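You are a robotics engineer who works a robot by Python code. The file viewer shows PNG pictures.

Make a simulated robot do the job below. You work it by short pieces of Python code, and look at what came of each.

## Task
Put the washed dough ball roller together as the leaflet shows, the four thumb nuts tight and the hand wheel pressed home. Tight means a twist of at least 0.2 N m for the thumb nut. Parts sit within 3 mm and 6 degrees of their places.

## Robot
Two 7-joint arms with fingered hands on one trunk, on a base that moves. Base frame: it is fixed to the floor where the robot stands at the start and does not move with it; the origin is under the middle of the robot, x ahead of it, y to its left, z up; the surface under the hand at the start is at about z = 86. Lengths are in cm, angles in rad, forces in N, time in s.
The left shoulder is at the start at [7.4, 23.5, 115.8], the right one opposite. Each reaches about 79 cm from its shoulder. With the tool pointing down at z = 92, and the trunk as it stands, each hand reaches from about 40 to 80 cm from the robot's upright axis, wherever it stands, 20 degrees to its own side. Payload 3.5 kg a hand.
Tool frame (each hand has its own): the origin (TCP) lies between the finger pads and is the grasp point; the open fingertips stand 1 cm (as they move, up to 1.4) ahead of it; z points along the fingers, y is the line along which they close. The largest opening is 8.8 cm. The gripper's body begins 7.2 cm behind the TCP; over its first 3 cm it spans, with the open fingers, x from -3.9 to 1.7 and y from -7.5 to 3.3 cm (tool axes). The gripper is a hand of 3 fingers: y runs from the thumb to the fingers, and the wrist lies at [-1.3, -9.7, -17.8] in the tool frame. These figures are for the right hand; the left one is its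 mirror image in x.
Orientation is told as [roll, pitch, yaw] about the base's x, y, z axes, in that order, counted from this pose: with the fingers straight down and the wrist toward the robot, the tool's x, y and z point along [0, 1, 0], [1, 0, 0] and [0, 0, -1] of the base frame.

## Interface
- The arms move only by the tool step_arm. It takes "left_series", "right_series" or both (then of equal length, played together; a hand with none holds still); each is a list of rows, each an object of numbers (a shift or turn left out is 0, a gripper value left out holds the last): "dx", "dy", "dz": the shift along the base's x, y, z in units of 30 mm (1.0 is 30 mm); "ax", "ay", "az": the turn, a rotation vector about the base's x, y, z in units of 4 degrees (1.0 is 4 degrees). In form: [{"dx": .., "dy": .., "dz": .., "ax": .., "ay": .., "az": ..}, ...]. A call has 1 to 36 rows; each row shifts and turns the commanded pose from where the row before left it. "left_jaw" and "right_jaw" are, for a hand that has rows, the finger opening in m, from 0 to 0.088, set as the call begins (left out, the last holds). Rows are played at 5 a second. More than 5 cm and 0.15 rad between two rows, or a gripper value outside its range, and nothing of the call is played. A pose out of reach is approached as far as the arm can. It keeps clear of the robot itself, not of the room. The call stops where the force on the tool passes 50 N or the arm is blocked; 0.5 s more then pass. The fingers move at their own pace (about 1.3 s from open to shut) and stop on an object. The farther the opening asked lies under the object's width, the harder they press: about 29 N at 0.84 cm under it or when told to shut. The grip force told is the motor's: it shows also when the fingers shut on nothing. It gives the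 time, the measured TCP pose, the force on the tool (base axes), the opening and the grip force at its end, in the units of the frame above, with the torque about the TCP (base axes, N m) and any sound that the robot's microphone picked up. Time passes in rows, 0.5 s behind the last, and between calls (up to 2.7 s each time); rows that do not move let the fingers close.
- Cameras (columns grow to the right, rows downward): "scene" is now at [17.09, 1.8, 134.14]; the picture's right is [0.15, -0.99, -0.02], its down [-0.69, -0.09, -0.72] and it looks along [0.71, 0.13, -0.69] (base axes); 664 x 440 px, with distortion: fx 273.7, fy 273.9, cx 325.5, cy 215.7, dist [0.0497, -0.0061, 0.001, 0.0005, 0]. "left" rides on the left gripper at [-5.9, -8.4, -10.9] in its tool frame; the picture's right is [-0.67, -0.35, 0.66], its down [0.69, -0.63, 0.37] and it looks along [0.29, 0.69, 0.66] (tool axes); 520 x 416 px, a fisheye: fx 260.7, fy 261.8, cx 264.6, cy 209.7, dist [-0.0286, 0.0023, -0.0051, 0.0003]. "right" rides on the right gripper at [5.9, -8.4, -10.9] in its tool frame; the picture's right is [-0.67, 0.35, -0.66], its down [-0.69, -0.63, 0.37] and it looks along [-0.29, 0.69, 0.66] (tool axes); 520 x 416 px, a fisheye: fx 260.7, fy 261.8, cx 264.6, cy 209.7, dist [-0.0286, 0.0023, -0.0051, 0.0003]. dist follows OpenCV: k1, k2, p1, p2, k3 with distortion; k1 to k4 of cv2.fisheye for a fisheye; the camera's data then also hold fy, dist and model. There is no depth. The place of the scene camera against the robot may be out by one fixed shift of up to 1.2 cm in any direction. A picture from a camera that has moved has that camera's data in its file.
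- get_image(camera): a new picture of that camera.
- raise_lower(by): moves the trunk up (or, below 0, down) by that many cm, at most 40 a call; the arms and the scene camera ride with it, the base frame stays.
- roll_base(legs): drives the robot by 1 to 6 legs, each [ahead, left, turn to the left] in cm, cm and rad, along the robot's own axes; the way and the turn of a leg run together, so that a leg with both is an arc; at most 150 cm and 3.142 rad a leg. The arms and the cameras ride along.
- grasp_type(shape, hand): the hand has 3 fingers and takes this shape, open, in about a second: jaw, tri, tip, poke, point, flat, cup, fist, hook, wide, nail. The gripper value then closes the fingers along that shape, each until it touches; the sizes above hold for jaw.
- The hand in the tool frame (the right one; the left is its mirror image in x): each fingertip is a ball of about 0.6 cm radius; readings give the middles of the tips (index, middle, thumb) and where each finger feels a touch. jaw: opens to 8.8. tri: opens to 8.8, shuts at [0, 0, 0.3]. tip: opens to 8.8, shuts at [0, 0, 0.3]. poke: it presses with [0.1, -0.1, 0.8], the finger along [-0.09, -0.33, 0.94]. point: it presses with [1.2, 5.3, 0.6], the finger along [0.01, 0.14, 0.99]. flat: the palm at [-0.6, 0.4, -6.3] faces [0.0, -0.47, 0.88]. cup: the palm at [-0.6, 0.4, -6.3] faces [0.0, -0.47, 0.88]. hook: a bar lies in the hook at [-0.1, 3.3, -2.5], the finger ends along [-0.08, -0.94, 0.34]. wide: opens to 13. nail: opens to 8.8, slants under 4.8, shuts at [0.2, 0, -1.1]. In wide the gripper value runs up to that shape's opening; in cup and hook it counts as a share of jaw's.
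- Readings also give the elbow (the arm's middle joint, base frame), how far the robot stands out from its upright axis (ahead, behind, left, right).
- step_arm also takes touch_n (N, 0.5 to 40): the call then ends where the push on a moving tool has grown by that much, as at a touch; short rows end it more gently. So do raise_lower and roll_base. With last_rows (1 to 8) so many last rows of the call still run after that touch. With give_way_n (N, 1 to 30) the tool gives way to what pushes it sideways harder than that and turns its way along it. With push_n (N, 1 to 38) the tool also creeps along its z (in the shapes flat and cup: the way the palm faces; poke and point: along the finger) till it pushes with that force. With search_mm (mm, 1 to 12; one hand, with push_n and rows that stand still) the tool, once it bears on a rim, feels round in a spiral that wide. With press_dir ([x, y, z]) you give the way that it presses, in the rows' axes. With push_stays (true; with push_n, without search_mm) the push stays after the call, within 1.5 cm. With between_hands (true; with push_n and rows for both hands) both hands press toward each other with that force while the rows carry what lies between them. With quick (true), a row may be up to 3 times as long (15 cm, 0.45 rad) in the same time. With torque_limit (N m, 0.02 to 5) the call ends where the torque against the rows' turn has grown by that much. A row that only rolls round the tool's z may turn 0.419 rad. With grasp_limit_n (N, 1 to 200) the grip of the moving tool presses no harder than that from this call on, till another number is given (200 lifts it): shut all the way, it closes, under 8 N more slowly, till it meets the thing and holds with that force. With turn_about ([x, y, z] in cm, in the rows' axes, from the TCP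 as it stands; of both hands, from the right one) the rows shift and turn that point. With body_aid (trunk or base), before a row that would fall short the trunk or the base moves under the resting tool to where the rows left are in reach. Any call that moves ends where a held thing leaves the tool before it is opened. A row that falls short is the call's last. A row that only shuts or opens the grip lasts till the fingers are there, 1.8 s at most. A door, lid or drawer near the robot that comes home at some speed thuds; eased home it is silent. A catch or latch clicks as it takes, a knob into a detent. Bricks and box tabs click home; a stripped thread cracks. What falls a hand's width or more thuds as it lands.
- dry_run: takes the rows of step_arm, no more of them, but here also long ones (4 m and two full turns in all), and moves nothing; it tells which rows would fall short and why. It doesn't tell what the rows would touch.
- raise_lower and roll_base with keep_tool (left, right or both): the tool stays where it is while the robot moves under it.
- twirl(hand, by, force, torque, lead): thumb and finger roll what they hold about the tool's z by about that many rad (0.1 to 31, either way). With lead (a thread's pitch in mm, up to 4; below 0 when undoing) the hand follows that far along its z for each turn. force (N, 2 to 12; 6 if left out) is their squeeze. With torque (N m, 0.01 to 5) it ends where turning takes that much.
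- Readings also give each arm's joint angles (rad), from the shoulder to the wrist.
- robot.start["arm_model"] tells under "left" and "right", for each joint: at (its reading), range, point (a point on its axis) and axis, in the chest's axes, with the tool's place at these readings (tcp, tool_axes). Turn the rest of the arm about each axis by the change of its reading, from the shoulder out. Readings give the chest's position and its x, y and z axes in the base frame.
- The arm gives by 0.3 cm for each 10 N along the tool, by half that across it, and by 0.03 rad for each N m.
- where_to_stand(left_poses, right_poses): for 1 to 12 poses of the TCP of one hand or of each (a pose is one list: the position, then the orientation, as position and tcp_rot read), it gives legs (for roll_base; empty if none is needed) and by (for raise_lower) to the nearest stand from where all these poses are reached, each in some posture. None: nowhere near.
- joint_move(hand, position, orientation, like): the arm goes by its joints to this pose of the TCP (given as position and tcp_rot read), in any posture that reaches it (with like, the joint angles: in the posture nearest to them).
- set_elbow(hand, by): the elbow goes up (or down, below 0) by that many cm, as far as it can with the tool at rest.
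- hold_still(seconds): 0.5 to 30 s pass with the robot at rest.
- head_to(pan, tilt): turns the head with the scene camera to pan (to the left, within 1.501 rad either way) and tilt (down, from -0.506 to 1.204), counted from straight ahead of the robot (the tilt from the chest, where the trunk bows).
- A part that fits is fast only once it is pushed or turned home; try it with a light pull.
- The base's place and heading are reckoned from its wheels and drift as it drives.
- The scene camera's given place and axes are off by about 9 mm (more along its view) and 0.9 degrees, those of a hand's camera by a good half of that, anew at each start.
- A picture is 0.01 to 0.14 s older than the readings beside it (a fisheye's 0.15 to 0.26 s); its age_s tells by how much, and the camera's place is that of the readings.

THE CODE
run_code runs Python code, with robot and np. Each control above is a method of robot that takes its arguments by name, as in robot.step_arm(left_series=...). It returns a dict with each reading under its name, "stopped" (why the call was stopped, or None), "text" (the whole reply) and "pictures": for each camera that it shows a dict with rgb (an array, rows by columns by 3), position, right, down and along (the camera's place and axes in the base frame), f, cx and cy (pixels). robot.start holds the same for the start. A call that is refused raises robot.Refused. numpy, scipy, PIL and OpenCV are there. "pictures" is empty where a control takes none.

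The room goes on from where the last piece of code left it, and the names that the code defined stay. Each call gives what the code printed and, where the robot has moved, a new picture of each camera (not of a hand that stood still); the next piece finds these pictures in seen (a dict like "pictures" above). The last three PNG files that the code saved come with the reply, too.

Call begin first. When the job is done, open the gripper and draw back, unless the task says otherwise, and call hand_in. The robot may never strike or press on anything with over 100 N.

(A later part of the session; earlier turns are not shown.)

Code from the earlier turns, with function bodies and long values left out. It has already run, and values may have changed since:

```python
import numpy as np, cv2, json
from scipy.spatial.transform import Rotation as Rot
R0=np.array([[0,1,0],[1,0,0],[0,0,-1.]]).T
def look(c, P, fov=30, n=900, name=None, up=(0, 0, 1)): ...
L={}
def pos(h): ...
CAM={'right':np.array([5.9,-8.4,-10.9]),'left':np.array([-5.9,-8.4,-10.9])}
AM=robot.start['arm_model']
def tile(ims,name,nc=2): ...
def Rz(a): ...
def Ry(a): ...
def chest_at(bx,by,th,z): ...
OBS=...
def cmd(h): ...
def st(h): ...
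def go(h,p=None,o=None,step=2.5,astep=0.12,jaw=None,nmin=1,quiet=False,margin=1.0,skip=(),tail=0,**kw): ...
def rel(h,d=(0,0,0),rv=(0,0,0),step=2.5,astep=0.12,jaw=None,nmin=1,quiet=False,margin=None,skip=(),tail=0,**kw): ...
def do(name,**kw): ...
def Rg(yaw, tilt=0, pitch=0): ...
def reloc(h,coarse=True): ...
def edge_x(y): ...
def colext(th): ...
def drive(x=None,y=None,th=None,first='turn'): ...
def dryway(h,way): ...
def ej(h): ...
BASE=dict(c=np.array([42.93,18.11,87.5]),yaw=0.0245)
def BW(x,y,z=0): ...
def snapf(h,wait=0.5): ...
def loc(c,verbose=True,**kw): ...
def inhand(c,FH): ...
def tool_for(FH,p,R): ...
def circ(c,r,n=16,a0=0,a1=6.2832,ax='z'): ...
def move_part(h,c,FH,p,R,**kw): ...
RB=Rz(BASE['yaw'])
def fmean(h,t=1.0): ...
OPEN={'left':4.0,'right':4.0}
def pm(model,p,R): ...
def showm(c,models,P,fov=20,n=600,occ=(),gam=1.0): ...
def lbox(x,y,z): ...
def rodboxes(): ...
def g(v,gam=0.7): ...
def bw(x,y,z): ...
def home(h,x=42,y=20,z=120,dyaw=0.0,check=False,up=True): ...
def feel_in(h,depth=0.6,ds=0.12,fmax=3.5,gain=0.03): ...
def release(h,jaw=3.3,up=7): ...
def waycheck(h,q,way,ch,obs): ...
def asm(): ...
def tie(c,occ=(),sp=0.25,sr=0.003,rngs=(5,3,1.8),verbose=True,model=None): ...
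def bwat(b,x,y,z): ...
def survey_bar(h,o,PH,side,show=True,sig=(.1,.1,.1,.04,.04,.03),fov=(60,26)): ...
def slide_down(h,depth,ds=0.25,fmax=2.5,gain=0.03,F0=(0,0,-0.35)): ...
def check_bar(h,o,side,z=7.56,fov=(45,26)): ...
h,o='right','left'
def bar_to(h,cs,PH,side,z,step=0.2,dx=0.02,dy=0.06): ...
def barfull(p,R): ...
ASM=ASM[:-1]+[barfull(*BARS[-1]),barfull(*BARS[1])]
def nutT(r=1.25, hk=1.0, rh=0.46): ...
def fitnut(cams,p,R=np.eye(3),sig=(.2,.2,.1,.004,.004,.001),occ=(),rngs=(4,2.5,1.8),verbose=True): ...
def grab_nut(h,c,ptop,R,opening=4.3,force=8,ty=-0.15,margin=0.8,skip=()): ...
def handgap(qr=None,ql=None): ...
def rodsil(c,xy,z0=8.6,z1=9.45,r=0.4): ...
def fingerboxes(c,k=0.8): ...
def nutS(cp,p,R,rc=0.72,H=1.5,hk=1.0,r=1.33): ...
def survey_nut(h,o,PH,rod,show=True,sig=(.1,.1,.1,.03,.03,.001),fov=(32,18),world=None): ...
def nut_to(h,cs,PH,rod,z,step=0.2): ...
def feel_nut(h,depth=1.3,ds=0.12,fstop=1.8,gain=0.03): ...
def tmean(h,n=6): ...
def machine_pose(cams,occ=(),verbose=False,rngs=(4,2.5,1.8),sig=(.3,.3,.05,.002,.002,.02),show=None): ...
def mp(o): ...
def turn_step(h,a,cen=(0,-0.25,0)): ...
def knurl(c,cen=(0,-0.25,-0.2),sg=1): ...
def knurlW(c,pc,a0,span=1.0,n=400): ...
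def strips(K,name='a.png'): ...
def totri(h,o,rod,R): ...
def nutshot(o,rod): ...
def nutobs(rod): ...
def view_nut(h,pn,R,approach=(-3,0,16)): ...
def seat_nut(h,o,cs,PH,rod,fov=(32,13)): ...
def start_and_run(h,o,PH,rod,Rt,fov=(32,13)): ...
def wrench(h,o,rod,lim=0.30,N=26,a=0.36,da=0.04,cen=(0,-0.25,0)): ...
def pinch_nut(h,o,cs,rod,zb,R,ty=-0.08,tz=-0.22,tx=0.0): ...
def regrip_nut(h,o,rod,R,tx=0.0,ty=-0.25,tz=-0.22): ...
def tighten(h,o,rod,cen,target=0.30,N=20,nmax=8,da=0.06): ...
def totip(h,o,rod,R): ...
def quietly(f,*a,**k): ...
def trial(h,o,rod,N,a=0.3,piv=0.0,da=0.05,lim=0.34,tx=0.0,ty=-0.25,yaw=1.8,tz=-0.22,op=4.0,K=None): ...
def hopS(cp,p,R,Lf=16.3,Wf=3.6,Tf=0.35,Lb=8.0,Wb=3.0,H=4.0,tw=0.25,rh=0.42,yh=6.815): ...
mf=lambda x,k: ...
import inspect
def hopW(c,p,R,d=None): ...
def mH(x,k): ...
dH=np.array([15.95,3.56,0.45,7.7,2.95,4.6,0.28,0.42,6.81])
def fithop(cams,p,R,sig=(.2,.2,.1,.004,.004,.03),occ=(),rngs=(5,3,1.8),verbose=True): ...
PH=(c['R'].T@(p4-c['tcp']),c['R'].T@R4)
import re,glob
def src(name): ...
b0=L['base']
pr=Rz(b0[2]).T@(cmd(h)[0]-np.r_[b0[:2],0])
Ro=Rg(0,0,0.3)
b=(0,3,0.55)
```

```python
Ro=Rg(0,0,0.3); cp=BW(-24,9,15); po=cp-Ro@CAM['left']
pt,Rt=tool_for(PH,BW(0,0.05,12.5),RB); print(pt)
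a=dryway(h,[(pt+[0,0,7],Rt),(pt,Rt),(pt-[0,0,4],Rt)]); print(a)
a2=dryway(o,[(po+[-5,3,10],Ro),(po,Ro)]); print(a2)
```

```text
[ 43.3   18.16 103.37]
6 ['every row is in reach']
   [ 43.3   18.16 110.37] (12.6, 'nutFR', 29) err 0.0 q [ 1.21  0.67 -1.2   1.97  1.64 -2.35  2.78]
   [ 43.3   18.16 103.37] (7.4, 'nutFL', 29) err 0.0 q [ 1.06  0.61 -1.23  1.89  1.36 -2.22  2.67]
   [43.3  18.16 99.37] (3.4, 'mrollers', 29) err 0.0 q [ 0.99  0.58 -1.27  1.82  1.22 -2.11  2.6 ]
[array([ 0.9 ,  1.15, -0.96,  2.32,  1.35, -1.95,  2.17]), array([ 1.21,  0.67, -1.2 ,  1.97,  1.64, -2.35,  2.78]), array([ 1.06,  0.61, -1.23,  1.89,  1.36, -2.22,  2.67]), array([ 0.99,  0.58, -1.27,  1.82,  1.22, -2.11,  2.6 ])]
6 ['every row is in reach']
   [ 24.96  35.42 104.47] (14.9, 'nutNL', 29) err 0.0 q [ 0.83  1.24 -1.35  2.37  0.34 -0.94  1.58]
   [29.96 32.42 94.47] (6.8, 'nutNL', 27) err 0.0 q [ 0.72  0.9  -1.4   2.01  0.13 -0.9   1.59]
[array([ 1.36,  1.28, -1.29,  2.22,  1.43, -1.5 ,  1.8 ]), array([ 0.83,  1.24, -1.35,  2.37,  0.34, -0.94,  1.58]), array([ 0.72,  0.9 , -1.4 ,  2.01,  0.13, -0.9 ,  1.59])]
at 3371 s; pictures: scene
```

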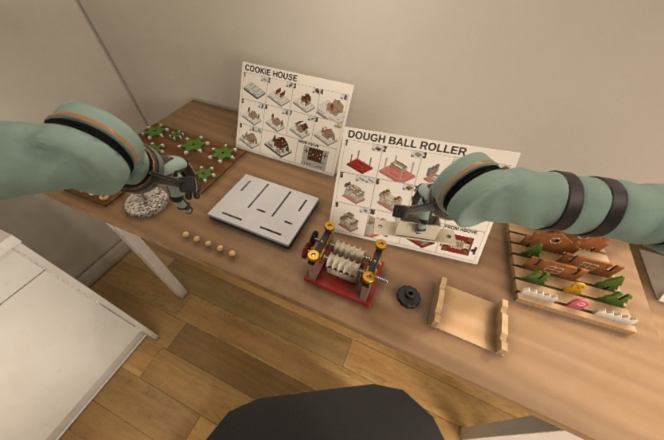

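```python
print(handgap(a[-1],a2[-1]))
go(h,pt+[0,0,4],Rt,step=2); go(h,pt,Rt,step=1)
go(o,po+[-5,3,10],Ro,step=2.5); go(o,po,Ro,step=2); print(handgap()); ej(h); ej(o)
def survey_hop(PH,show=True,sig=(.1,.1,.1,.03,.03,.03),fov=(75,45)):
    cs=[loc(snapf(h),verbose=False),loc(snapf(o,0),verbose=False)]
    p,R=inhand(cs[0],PH); oc=hopW(cs[0],p,R)[1]
    cs=[tie(c,oc,verbose=True) for c in cs]
    p,R=inhand(cs[0],PH); oc=asm()[1]+rodboxes()
    p,R=fithop(cs,p,R,sig=sig,occ=oc,rngs=(3,2.5,1.8))
    PH=(cs[0]['R'].T@(p-cs[0]['tcp']),cs[0]['R'].T@R)
    ends=[RB.T@(p+R@[0,s*dH[8],0]-BASE['c']) for s in (-1,1)]; ends.sort(key=lambda e:e[1])
    print('  holes',ends[0],ends[1],'roll %.3f'%(RB.T@R)[0,2],'PH',PH[0],'F',L.get(h+'_mean force'))
    if show:
        rd=([circ(BW(0,y,9.3),0.25,16) for y in(-6.73,6.83)],[])
        tile([showm(c,[hopW(c,p,R),rd,asm()],p+[0,0,-1],f,900,gam=.7) for c,f in zip(cs,fov)],'a.png')
    return cs,PH,ends,p,R
cs,PH1,ends,p,R=survey_hop(PH)
```

```text
(8.6, np.int64(25), np.int64(23))
right p [ 43.28  18.53 107.36] rpy [0.001, 0.01, 0.045] F [-0.1, 0.4, 0.2] T [0.03, 0.05, 0.0] w 2.24 gf 9.6 cl (10.9, 'nutFL', 29)
right p [ 43.32  18.16 103.4 ] rpy [0.001, 0.01, 0.045] F [0.6, -0.5, -0.5] T [-0.01, -0.01, 0.01] w 2.24 gf 8.4 cl (7.5, 'nutFR', 29)
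left p [ 24.84  35.37 104.56] rpy [0.001, -0.299, -0.002] F [-0.2, -0.5, -0.4] T [-0.02, 0.02, 0.0] w 1.93 gf 0.0 cl (15.1, 'nutNL', 29)
left p [29.8  32.32 94.54] rpy [-0.002, -0.298, 0.002] F [-0.7, -0.3, -1.3] T [-0.01, -0.02, 0.01] w 1.93 gf 0.0 cl (6.7, 'nutNL', 27)
(11.7, np.int64(25), np.int64(23))
   q [1.065, 0.621, -1.229, 1.908, 1.386, -2.243, 2.684] elbow [ 42.94 -11.08 122.68]
   q [0.723, 0.902, -1.382, 2.028, 0.15, -0.916, 1.581] elbow [ -5.32  51.17 118.44]
mfit n 541 of 625 med|r| 0.46 x [-0.066, -0.033, 0.063, -0.001, -0.0, -0.0]
mfit n 809 of 943 med|r| 0.45 x [-0.136, -0.002, 0.06, -0.001, -0.001, -0.001]
mfit n 637 of 864 med|r| 0.24 x [-0.01, 0.046, -0.019, 0.013, 0.005, -0.003]
  holes [-0.01 -6.71 12.37] [ 0.06  6.91 12.53] roll 0.004 PH [ 0.06 -0.34  3.5 ] F [-0.09, 0.0, 0.05]
at 3379 s; pictures: scene, right, left, a.png
```

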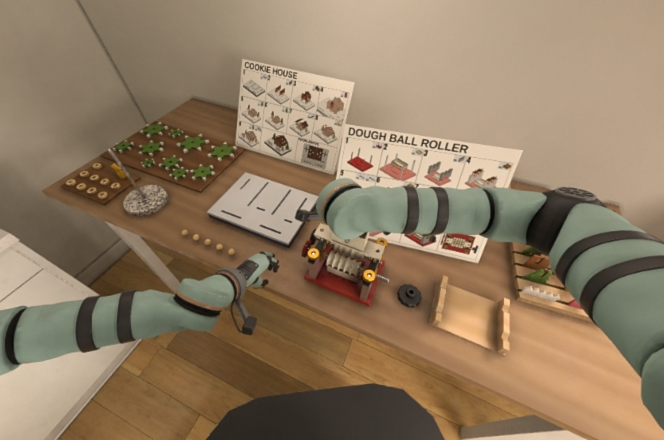

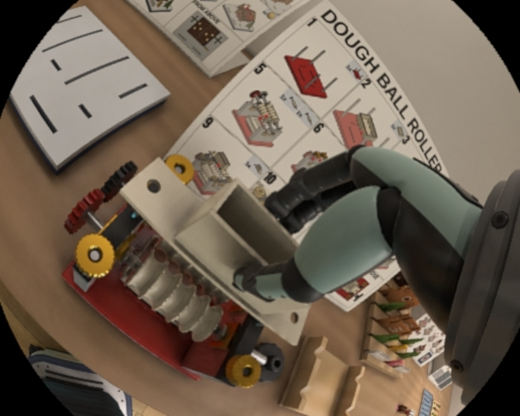

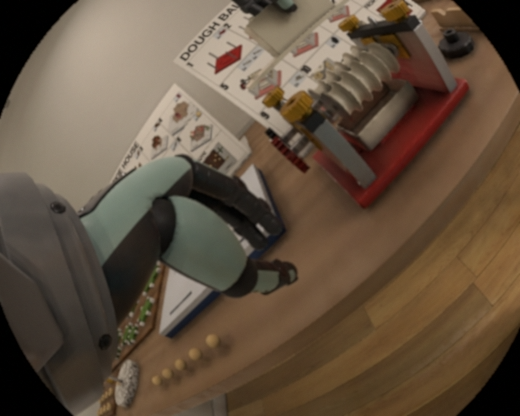

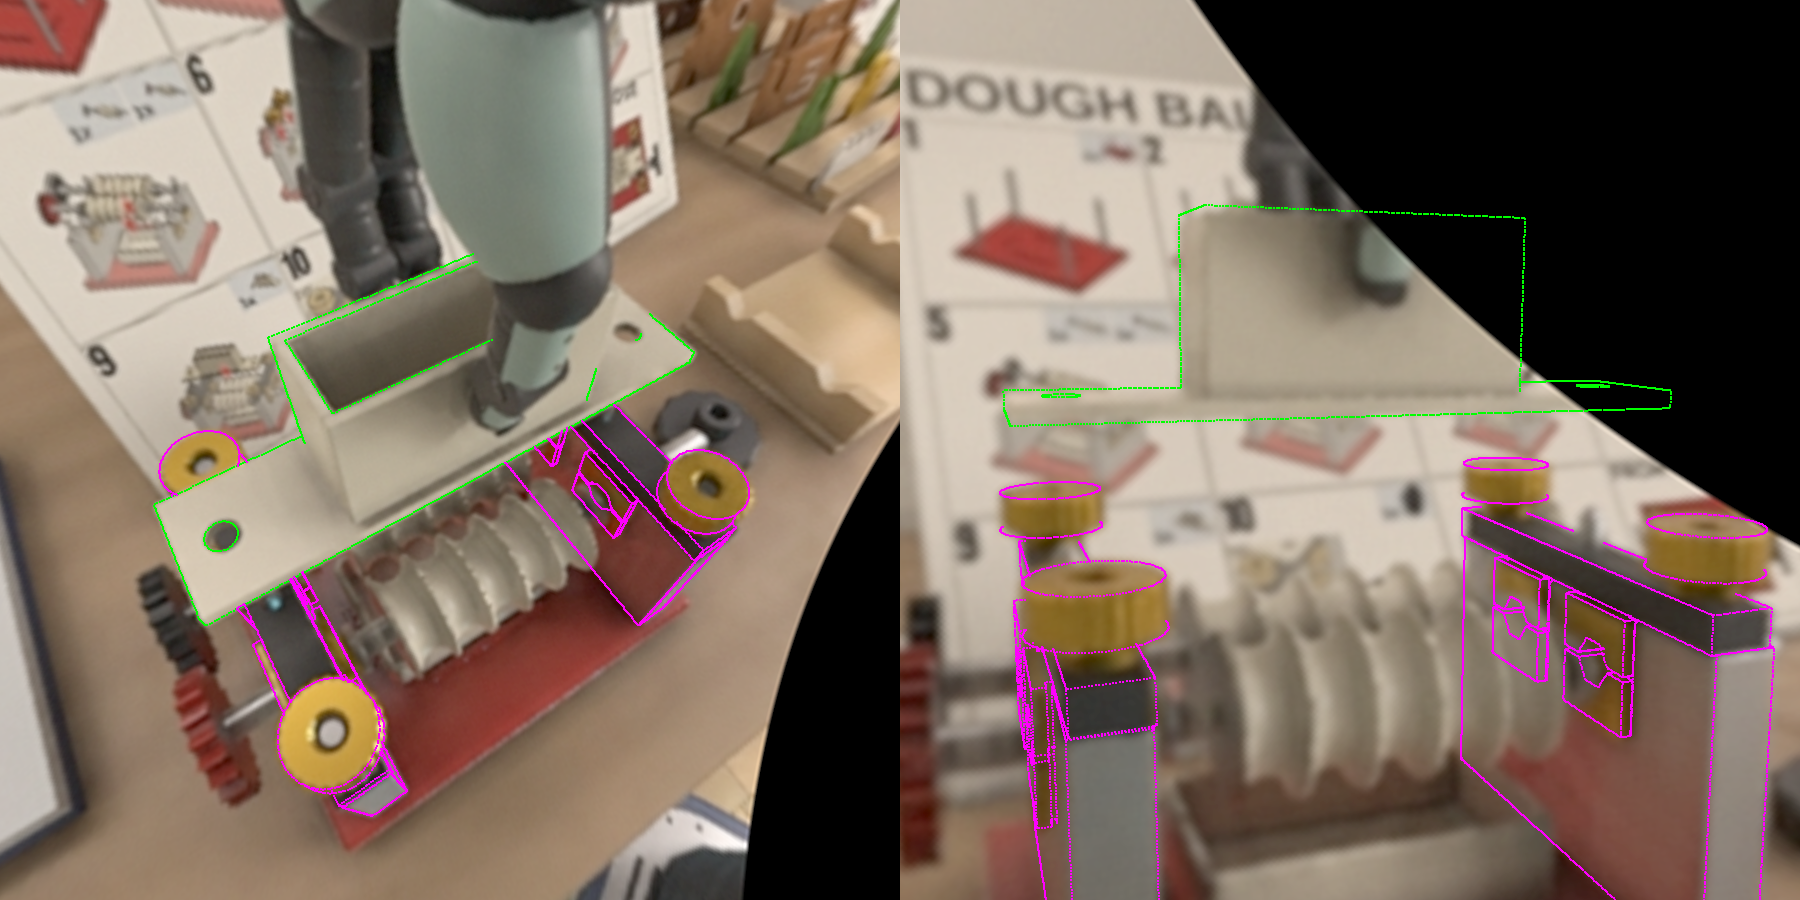

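```python
PH=PH1
move_part(h,cs[0],PH,BW(0,0.05,9.95),RB,step=0.3,margin=None,touch_n=3)
Ro=Rg(-0.12,0,0.38); cp=BW(-23,7,14); po=cp-Ro@CAM['left']; print(po)
go(o,po,Ro,step=1.5); print(handgap())
cs,PH1,ends,p,R=survey_hop(PH)
```

```text
right p [ 43.39  18.25 100.77] rpy [-0.008, 0.008, 0.046] F [0.3, 0.2, -0.2] T [0.01, 0.03, -0.04] w 2.25 gf 9.3 cl (5.1, 'mrollers', 29)
[32.23 28.98 94.39]
left p [32.33 29.17 94.46] rpy [0.001, -0.381, -0.124] F [-0.2, -0.6, -0.4] T [0.01, -0.03, 0.01] w 1.93 gf 0.0 cl (3.0, 'nutNL', 29)
(7.4, np.int64(25), np.int64(23))
mfit n 473 of 551 med|r| 0.40 x [-0.052, -0.059, 0.059, -0.0, -0.0, -0.0]
mfit n 600 of 754 med|r| 0.42 x [-0.115, -0.008, 0.022, -0.002, -0.001, -0.001]
mfit n 778 of 863 med|r| 0.28 x [-0.027, -0.016, -0.015, 0.002, -0.0, 0.015]
  holes [ 0.14 -6.69  9.76] [0.01 6.93 9.82] roll 0.001 PH [ 0.04 -0.36  3.51] F [0.18, -0.2, -0.36]
at 3382 s; pictures: scene, right, left, a.png
```

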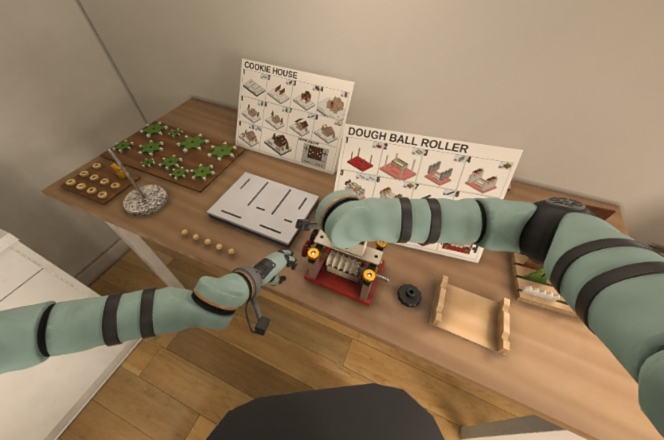

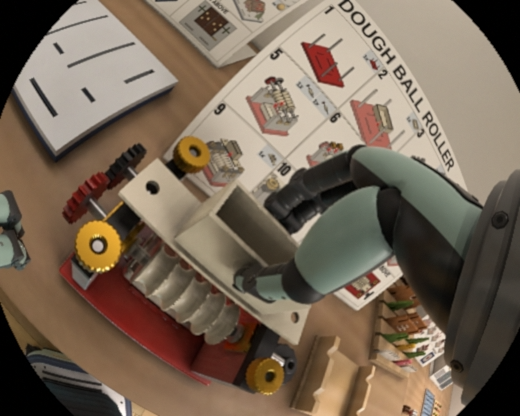

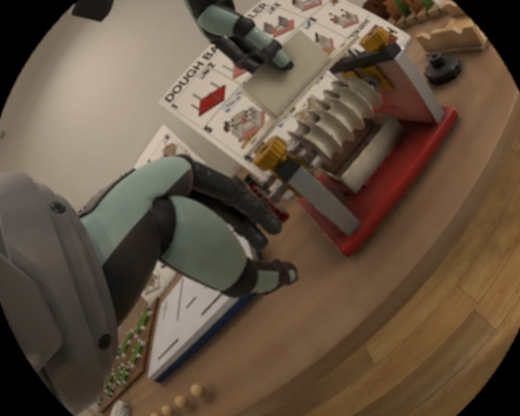

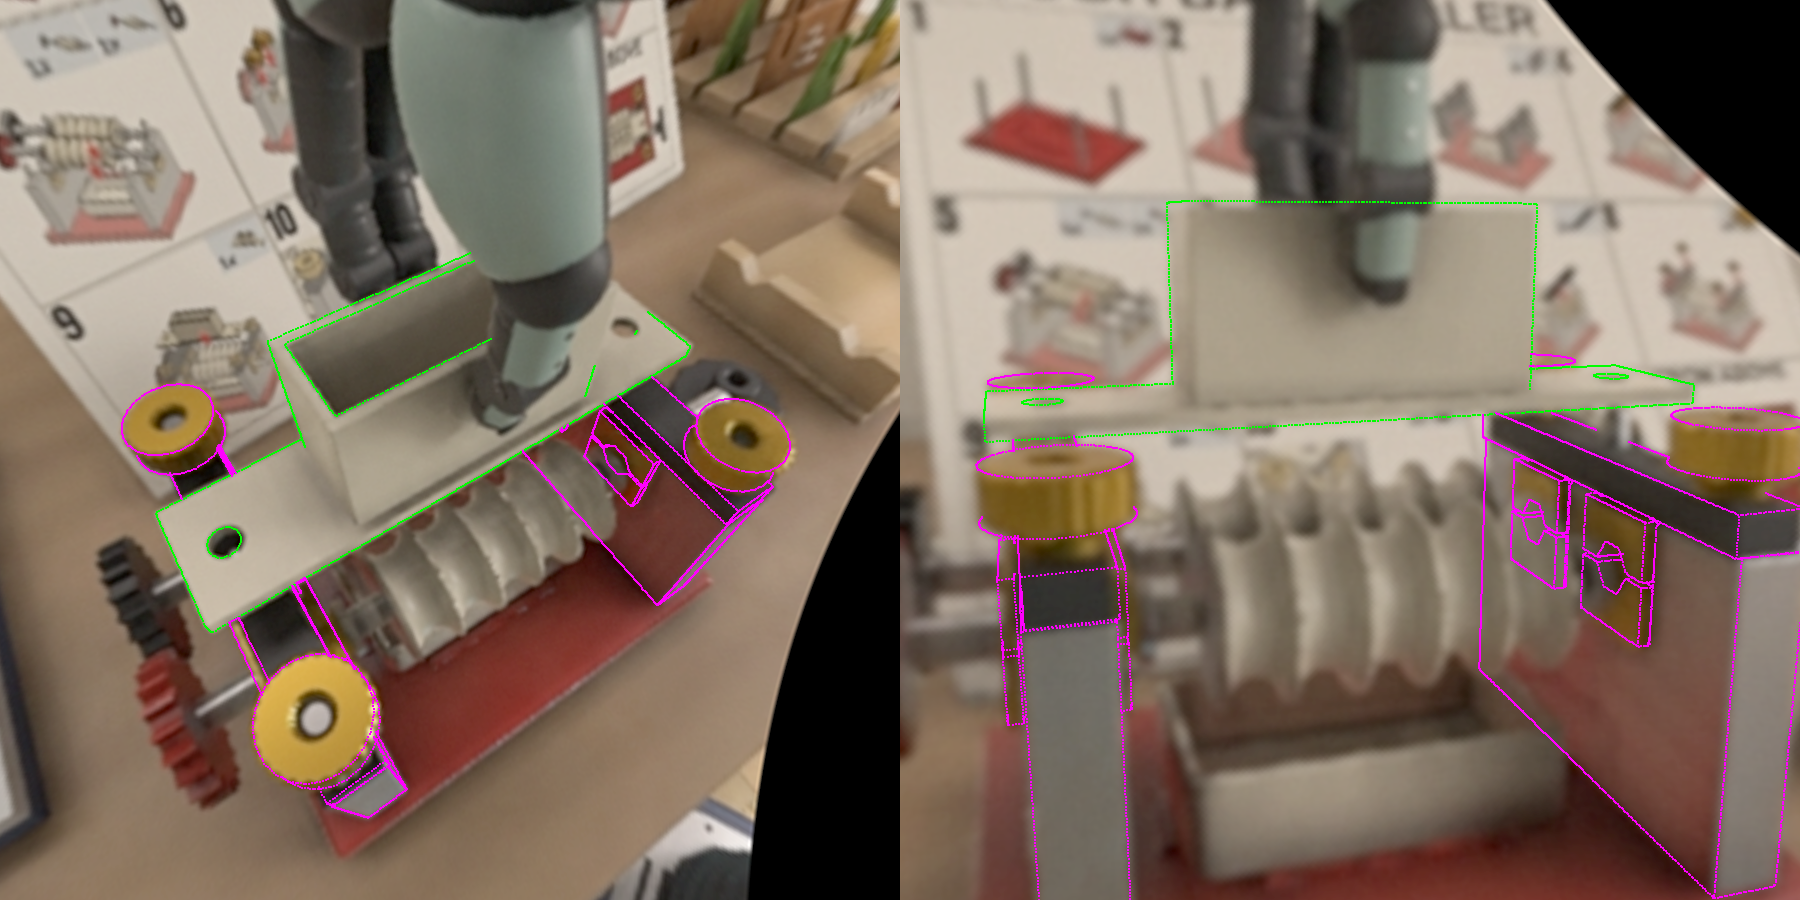

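```python
PH=PH1
move_part(h,cs[0],PH,BW(0,0.05,9.55),RB@Rz(0.003),step=0.1,margin=None,touch_n=3)
ok=feel_in(h,depth=0.72,ds=0.12,fmax=2.5); print(ok)
cs,PH1,ends,p,R=survey_hop(PH)
```

```text
right p [ 43.25  18.08 100.55] rpy [-0.008, 0.008, 0.046] F [-0.1, 0.2, -0.3] T [-0.01, 0.0, 0.01] w 2.26 gf 8.9 cl (4.9, 'mrollers', 29)
  d 0.12 dF [-0.06 -0.43 -0.26]
  d 0.24 dF [-0.23 -0.11  0.  ]
  d 0.36 dF [ 0.3  -0.22 -0.36]
  d 0.48 dF [-0.25  0.02  0.07]
  d 0.60 dF [-0.09  0.02  0.08]
  d 0.72 dF [-0.13 -0.1   0.14]
True
mfit n 466 of 536 med|r| 0.37 x [-0.104, -0.04, 0.06, -0.001, -0.001, -0.0]
mfit n 562 of 720 med|r| 0.41 x [-0.087, -0.027, 0.041, -0.001, -0.001, -0.0]
mfit n 756 of 801 med|r| 0.25 x [0.014, 0.024, 0.008, 0.008, -0.004, -0.008]
  holes [ 0.03 -6.82  8.77] [0.01 6.8  8.94] roll -0.001 PH [ 0.07 -0.35  3.5 ] F [0.19, 0.17, -0.38]
at 3397 s; pictures: scene, right, a.png
```

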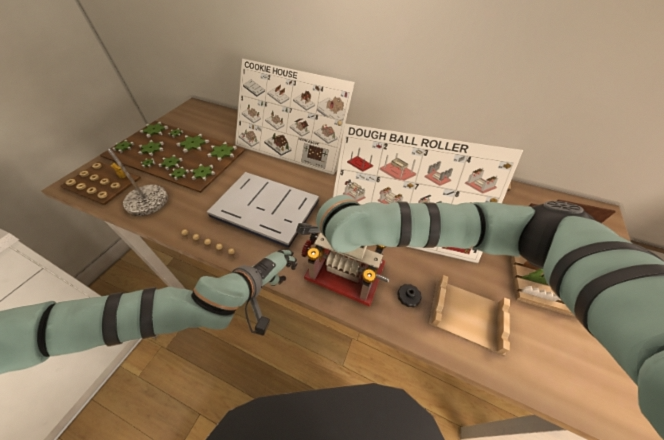

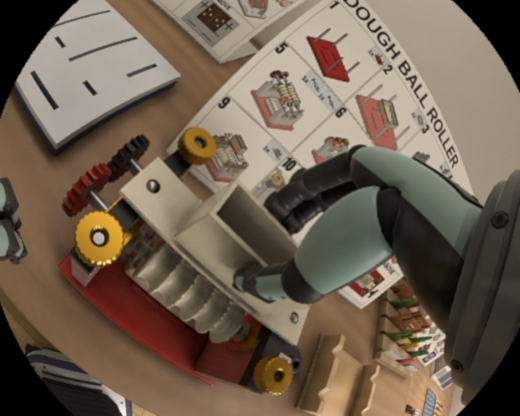

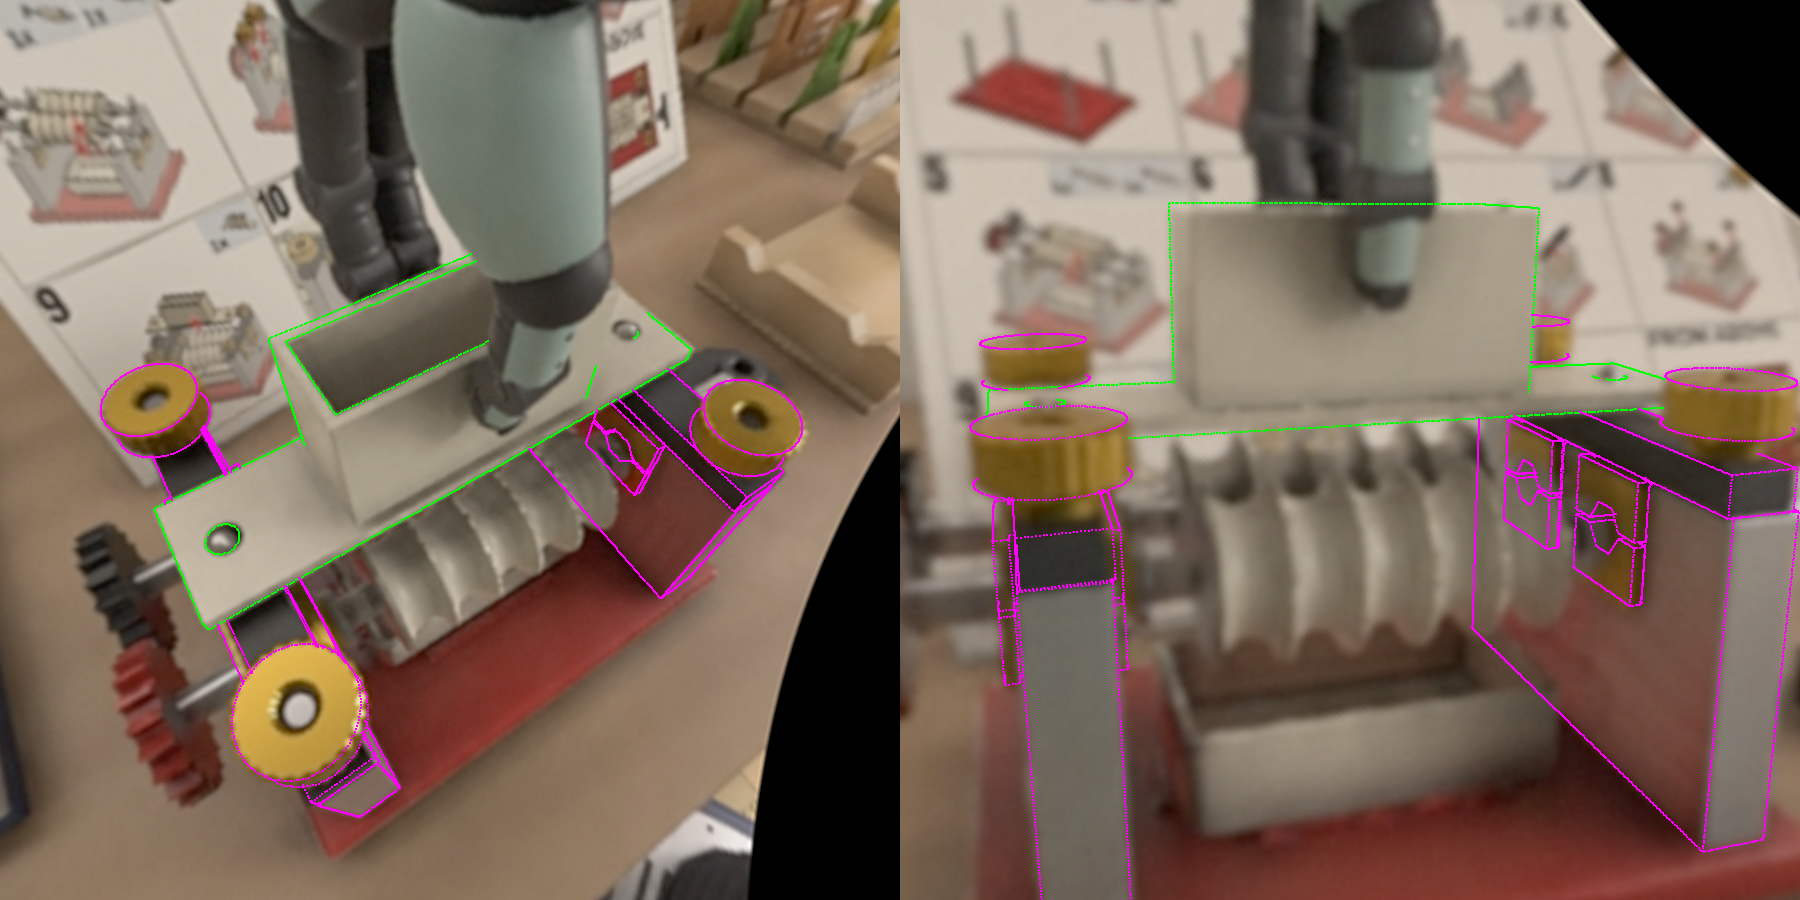

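```python
PH=PH1
F0=fmean(h,2)
for k in range(7):
    rel(h,(0,0,-0.12),step=0.06,quiet=True); f=fmean(h,1.2)-F0; print(k,f,pos(h))
    if f[2]>4.0: break
cs,PH1,ends,p,R=survey_hop(PH)
```

```text
0 [-0.13 -0.15 -0.03] [43.22 18.18 99.69]
1 [-0.17 -0.07  0.17] [43.24 18.01 99.54]
2 [-0.14 -0.02  0.28] [43.2  18.11 99.57]
3 [-0.16  0.69  0.66] [43.22 18.09 99.53]
4 [0.31 1.43 2.76] [43.16 18.09 99.37]
5 [0.93 1.19 6.15] [43.16 18.03 99.23]
mfit n 464 of 528 med|r| 0.35 x [-0.094, -0.054, 0.065, -0.001, -0.001, 0.0]
mfit n 560 of 707 med|r| 0.42 x [-0.056, -0.01, 0.011, -0.0, -0.001, -0.001]
mfit n 684 of 721 med|r| 0.23 x [0.046, 0.011, 0.076, -0.013, -0.008, -0.002]
  holes [-0.03 -6.83  8.43] [-0.04  6.79  8.43] roll -0.011 PH [ 0.07 -0.31  3.43] F [1.47, 2.23, 6.29]
at 3410 s; pictures: scene, right, a.png
```

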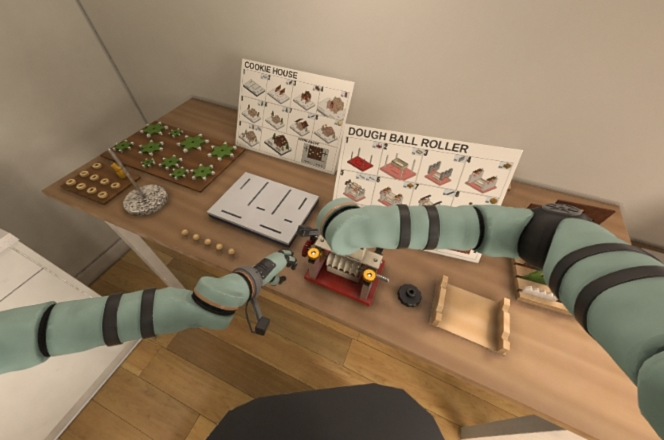

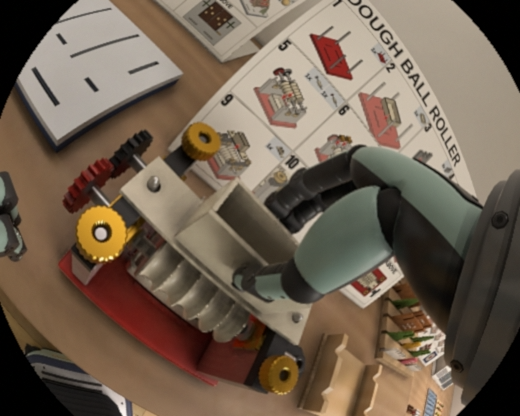

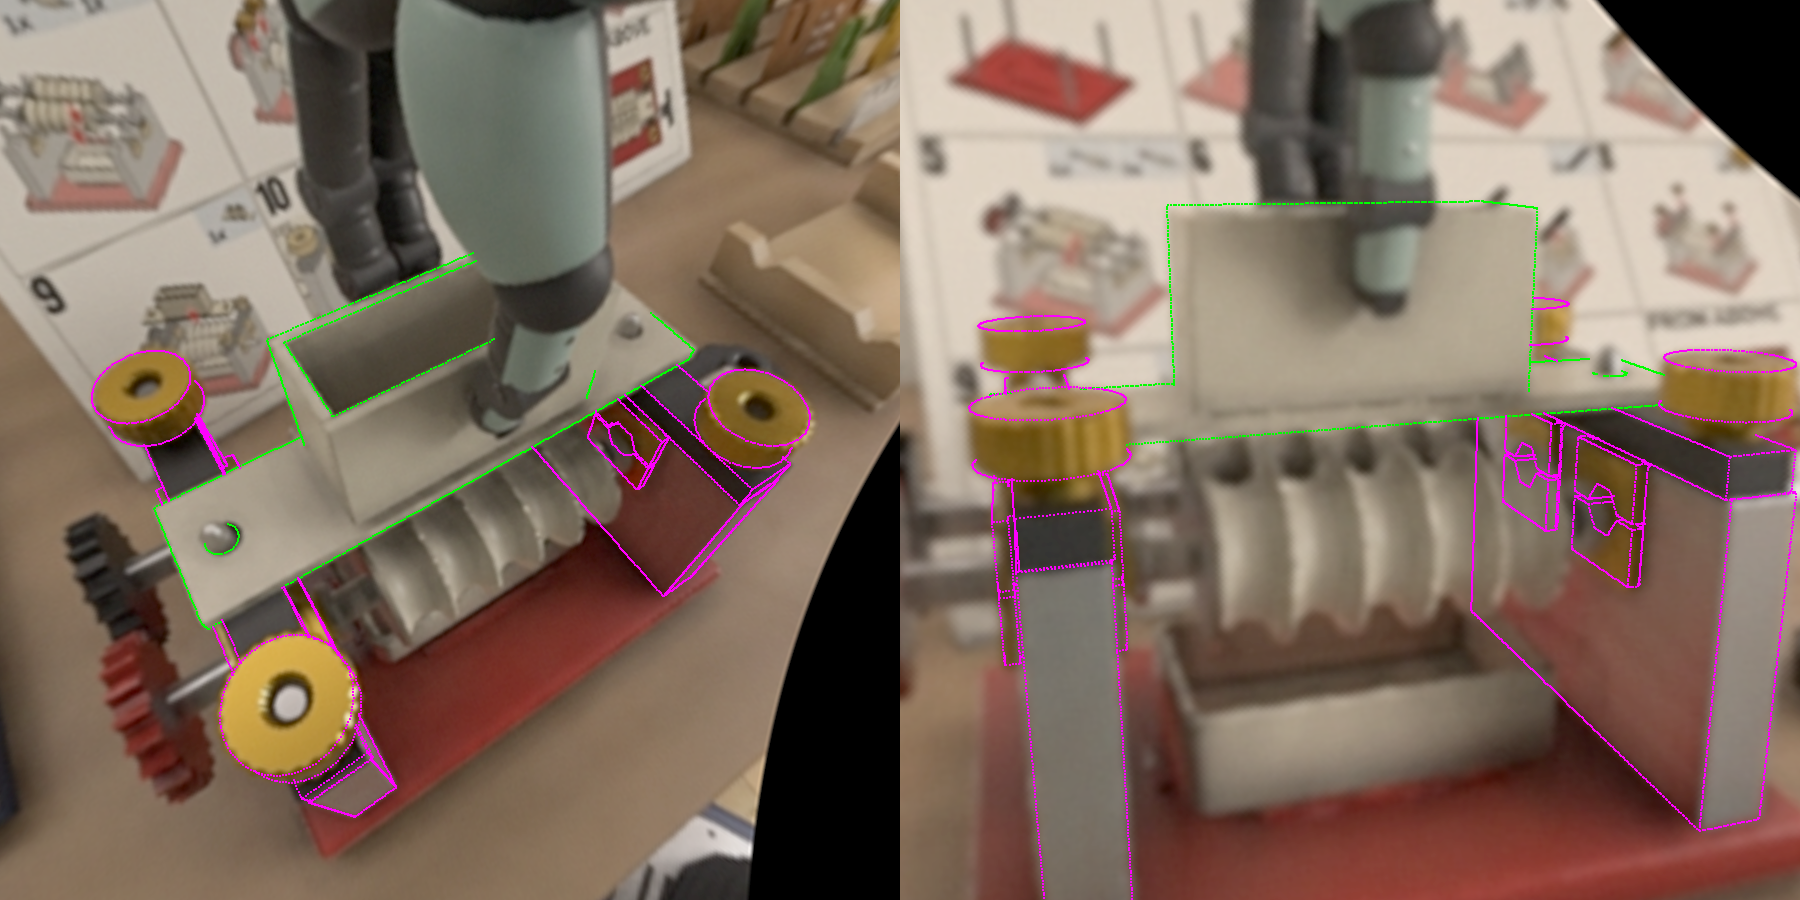

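```python
rel(h,(0.03,0.05,0.15),step=0.08,quiet=True); print(fmean(h,1.2))
release(h,jaw=5.5,up=6)
cs=[loc(snapf(h),verbose=False),loc(snapf(o,0),verbose=False)]
p,R=BW(0,0,8.45),RB
cs=[tie(c,hopW(c,p,R)[1],verbose=False) for c in cs]
p,R=fithop(cs,p,R,sig=(.1,.1,.2,.03,.03,.02),occ=asm()[1]+rodboxes(),rngs=(3,2.5,1.8))
print([RB.T@(p+R@[0,s*dH[8],0]-BASE['c']) for s in (-1,1)],RB.T@R)
HOP=(p,R)
tile([showm(c,[hopW(c,p,R)],p,f,900,gam=.7) for c,f in zip(cs,(60,45))],'a.png')
```

```text
[-0.56  1.32  1.83]
right p [ 43.23  18.22 105.25] rpy [-0.015, 0.005, 0.044] F [0.6, -0.1, 0.5] T [-0.02, 0.01, -0.01] w 5.65 gf 0.0 cl (9.1, 'nutFR', 29)
mfit n 754 of 774 med|r| 0.32 x [-0.031, -0.029, -0.024, -0.001, -0.004, 0.002]
[array([-0.01, -6.84,  8.43]), array([-0.05,  6.78,  8.42])] [[ 1. -0. -0.]
 [ 0.  1.  0.]
 [ 0. -0.  1.]]
at 3418 s; pictures: scene, right, a.png
```

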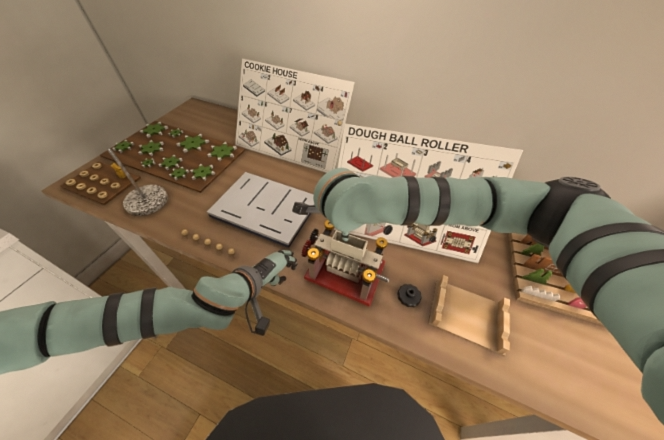

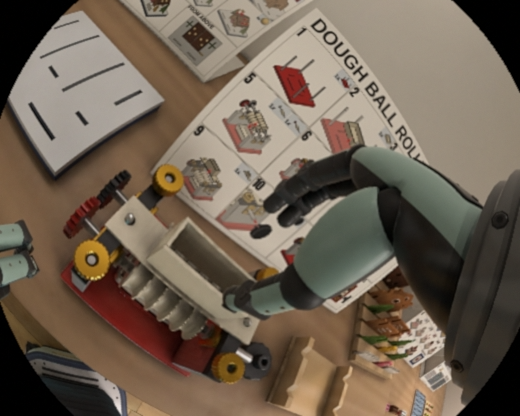

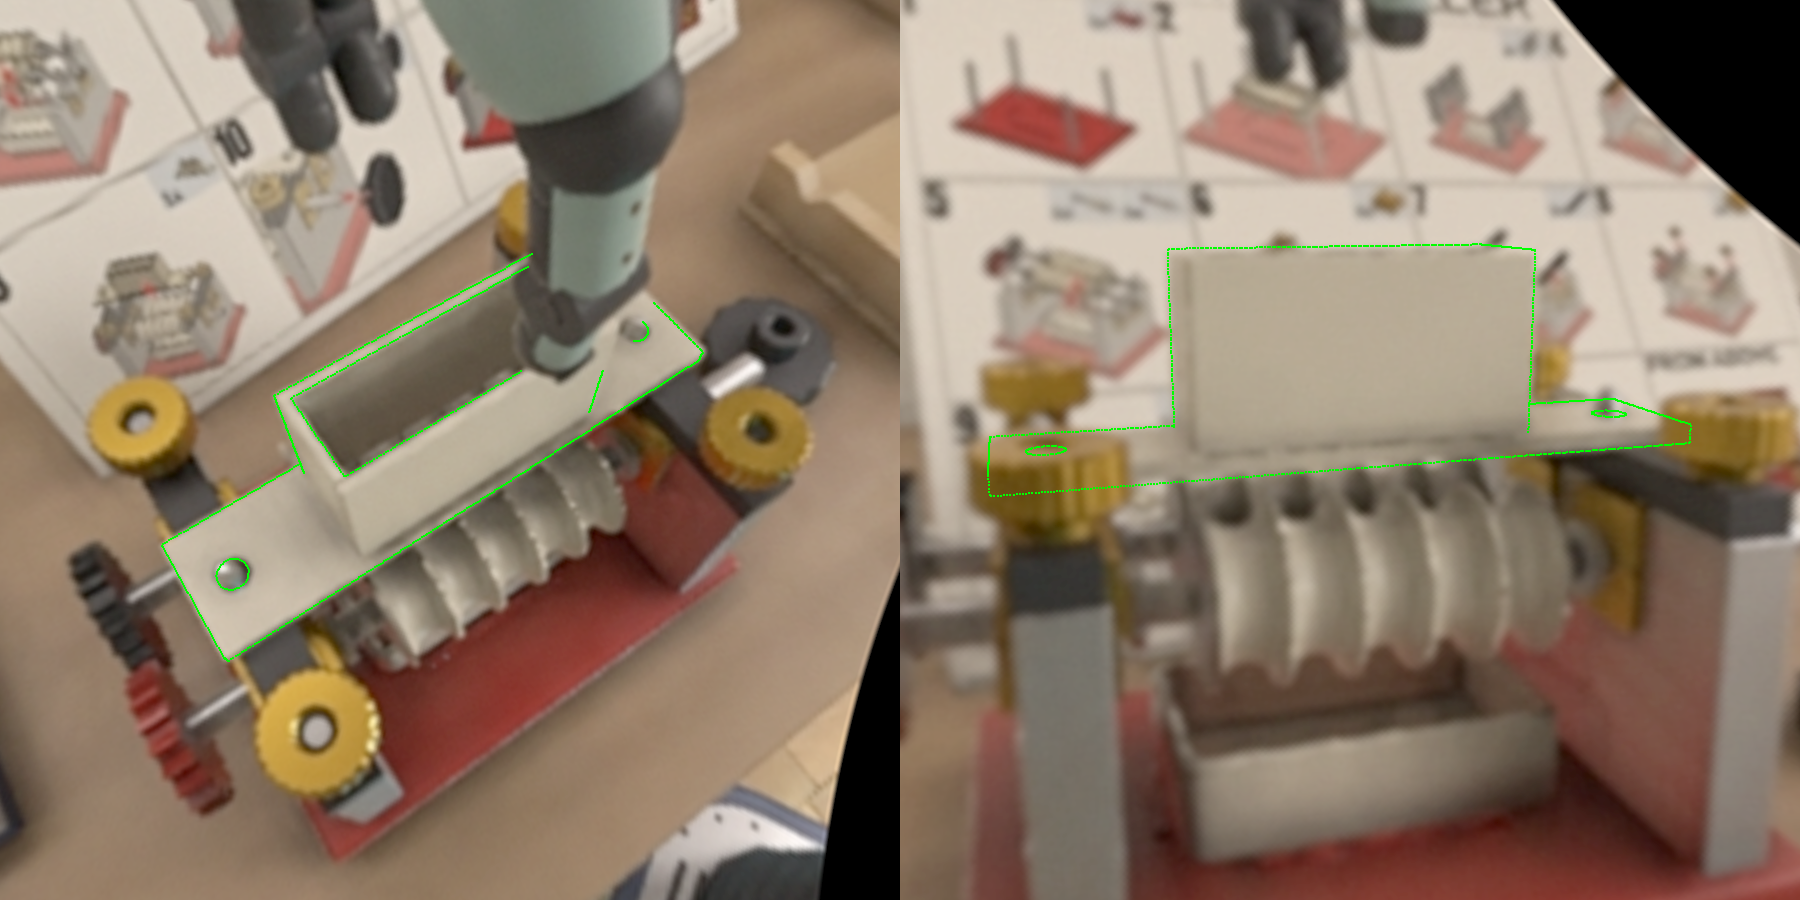

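```python
p,R=HOP
OBS['hopbox']=(p+R@[0,0,2.3],R,np.array([1.5,3.9,2.3])); OBS['hopfl']=(p+R@[0,0,.22],R,np.array([1.8,8.0,.25]))
a_,b_=1.475,3.85; H_=4.58
sg=[np.array([(x,y,0.45),(x,y,H_)]) for x in(-a_,a_) for y in (-b_,b_)][:0]
q=[(-a_,-b_,H_),(a_,-b_,H_),(a_,b_,H_),(-a_,b_,H_)]
ASM.append(list(pm(([np.array([q[i],q[(i+1)%4]]) for i in range(4)][:0],[lbox((-1.78,1.78),(-7.98,7.98),(0,.45)),lbox((-a_,a_),(-b_,b_),(.45,H_))]),p,R)))
go(o,po+[-5,3,10],Ro,step=2.5,quiet=True); home(o,x=45,z=117); home(h,x=45,z=117)
def Rins(alpha,phi=0.0):
    # right tool: z along +y (machine), dipped by alpha; phi: roll about the shaft
    return RB@Ry(phi)@Rot.from_rotvec([np.pi/2-alpha,0,0]).as_matrix()@R0
print(Rins(0.3)); print(AM['right']['range'])
for z in (132.7,125):
  for b in [(2,-5,0.0),(2,-15,0.0),(0,-10,0.3),(0,-20,0.3),(0,-20,0.6),(2,5,0.0)]:
    ch=chest_at(*b,z); 
    for al in (0.3,):
        Ri=Rins(al)
        wr=[(bwat(b,45,-20,117),Rg(b[2])),(BW(-2,-18,16),Ri),(BW(-2,-18,6),Ri),(BW(-2,-12,6),Ri)]
        a=waycheck('right',L['right_joint angles'],wr,ch,{k:v for k,v in OBS.items() if k not in('shaft',)}); print(z,b,a[:4],a[4][-1])
```

```text
left p [ 28.33  43.34 117.07] rpy [-0.003, 0.003, 0.548] F [0.1, 0.4, 0.0] T [0.01, 0.01, -0.04] w 1.93 gf 0.1 cl (27.0, 'nutNL', 30)
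   q [1.421, 1.272, -1.333, 2.201, 1.452, -1.475, 1.803] elbow [ -4.82  54.65 138.63]
right p [ 49.15   9.43 116.78] rpy [0.003, 0.004, 0.548] F [-0.6, 0.2, 0.4] T [0.01, -0.02, 0.02] w 5.67 gf 0.0 cl (15.9, 'gusL', 29)
   q [0.935, 1.089, -0.723, 2.182, 1.515, -1.888, 1.733] elbow [ 43.47 -24.58 128.26]
[[-0.01  1.   -0.02]
 [ 0.3   0.02  0.96]
 [ 0.96  0.   -0.3 ]]
[[-1.15192, 2.96706], [-0.40143, 2.56563], [-2.56563, 2.56563], [0.03491, 2.51327], [-2.86234, 2.86234], [-2.86234, 2.86234], [-3.00197, 3.00197]]
132.7 (2, -5, 0.0) (np.float64(0.0), 0.31, 0.02, (2.3, 'post1', 22)) [ 0.3   0.22 -0.91  1.41  0.61 -0.1   1.19]
132.7 (2, -15, 0.0) (np.float64(0.0), 0.31, 0.07, (2.3, 'post1', 22)) [ 0.37 -0.09 -0.88  1.11  0.13 -0.07  1.51]
132.7 (0, -10, 0.3) (np.float64(0.0), 0.29, 0.12, (2.3, 'post1', 22)) [ 0.13  0.17 -0.64  1.48  0.09 -0.16  1.59]
132.7 (0, -20, 0.3) (np.float64(0.0), 0.28, 0.11, (2.3, 'post1', 22)) [ 0.28 -0.12 -0.59  1.15 -0.35 -0.11  1.85]
132.7 (0, -20, 0.6) (np.float64(0.0), 0.28, 0.24, (2.3, 'post1', 22)) [ 0.08  0.03 -0.45  1.44 -0.62 -0.24  2.21]
132.7 (2, 5, 0.0) (np.float64(0.001), 0.31, 0.06, (2.3, 'post1', 22)) [ 0.44  0.61 -1.17  1.56  1.38  0.19  0.61]
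125 (2, -5, 0.0) (np.float64(0.001), 0.22, 0.37, (2.3, 'post1', 22)) [ 0.26  0.22 -0.78  1.73  0.53 -0.44  1.38]
125 (2, -15, 0.0) (np.float64(0.001), 0.26, 0.41, (2.3, 'post1', 22)) [ 0.4  -0.01 -0.9   1.47  0.1  -0.41  1.77]
125 (0, -10, 0.3) (np.float64(0.0), 0.18, 0.42, (2.3, 'post1', 22)) [ 0.16  0.25 -0.66  1.8   0.11 -0.48  1.79]
125 (0, -20, 0.3) (np.float64(0.001), 0.27, 0.51, (2.3, 'post1', 22)) [ 0.38  0.06 -0.78  1.51 -0.23 -0.51  2.16]
125 (0, -20, 0.6) (np.float64(0.0), 0.16, 0.64, (2.3, 'post1', 22)) [ 0.21  0.28 -0.68  1.77 -0.37 -0.67  2.45]
125 (2, 5, 0.0) (np.float64(0.001), 0.21, 0.32, (2.3, 'post1', 22)) [ 0.13  0.42 -0.62  1.87  1.05 -0.47  0.95]
at 3425 s; pictures: scene, right, left
```

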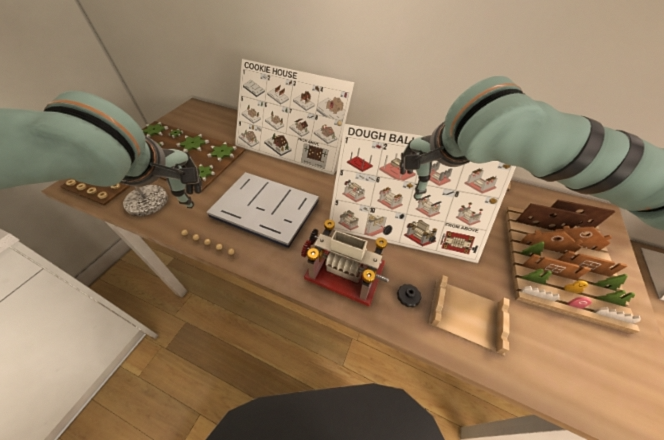

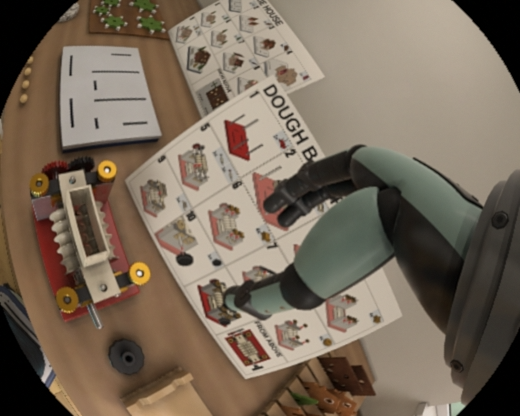

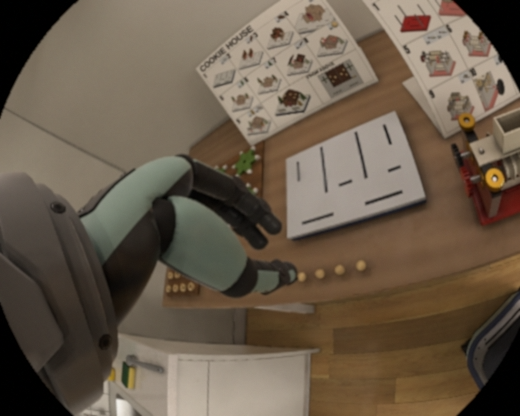

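```python
OPEN[h]=2.0
Rv=Rg(0.55,0,0.0)
cpv=BW(-9.5,-16,16.5); pv=cpv-Rv@CAM['right']; print(pv)
a=dryway(h,[(pv+[0,0,10],Rv),(pv,Rv)])
```

```text
[44.07  1.24 93.  ]
5 ['every row is in reach']
   [ 44.07   1.24 103.  ] (9.0, 'nutFR', 29) err 0.0 q [ 0.4   1.2  -0.76  2.38  0.96 -1.56  1.66]
   [44.07  1.24 93.  ] (3.7, 'wheel', 29) err 0.0 q [ 0.28  1.05 -0.88  2.15  0.61 -1.33  1.57]
at 3425 s; pictures: scene
```

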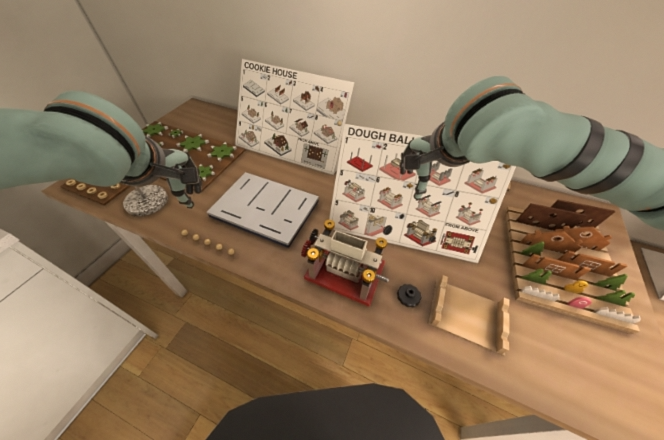

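```python
go(h,pv+[0,0,10],Rv,step=2.5,jaw=2.0,quiet=True); go(h,pv,Rv,step=1.5)
v1=loc(snapf(h),verbose=False); v1=tie(v1,verbose=False)
tile([g(look(v1,BW(-2.05,-9.8,6),22,800),.7),g(look(v1,np.array([43.5,1.2,88]),25,800),.5),g(look(v1,np.array([58.5,14,92.5]),30,800),.8),g(look(v1,BW(-2.05,-11,5),70,800),.7)],'a.png')
```

```text
right p [44.07  1.17 93.07] rpy [-0.003, 0.003, 0.546] F [-0.2, 0.1, 0.7] T [-0.03, 0.0, -0.01] w 2.11 gf 0.1 cl (3.9, 'wheel', 29)
at 3429 s; pictures: scene, right, a.png
```

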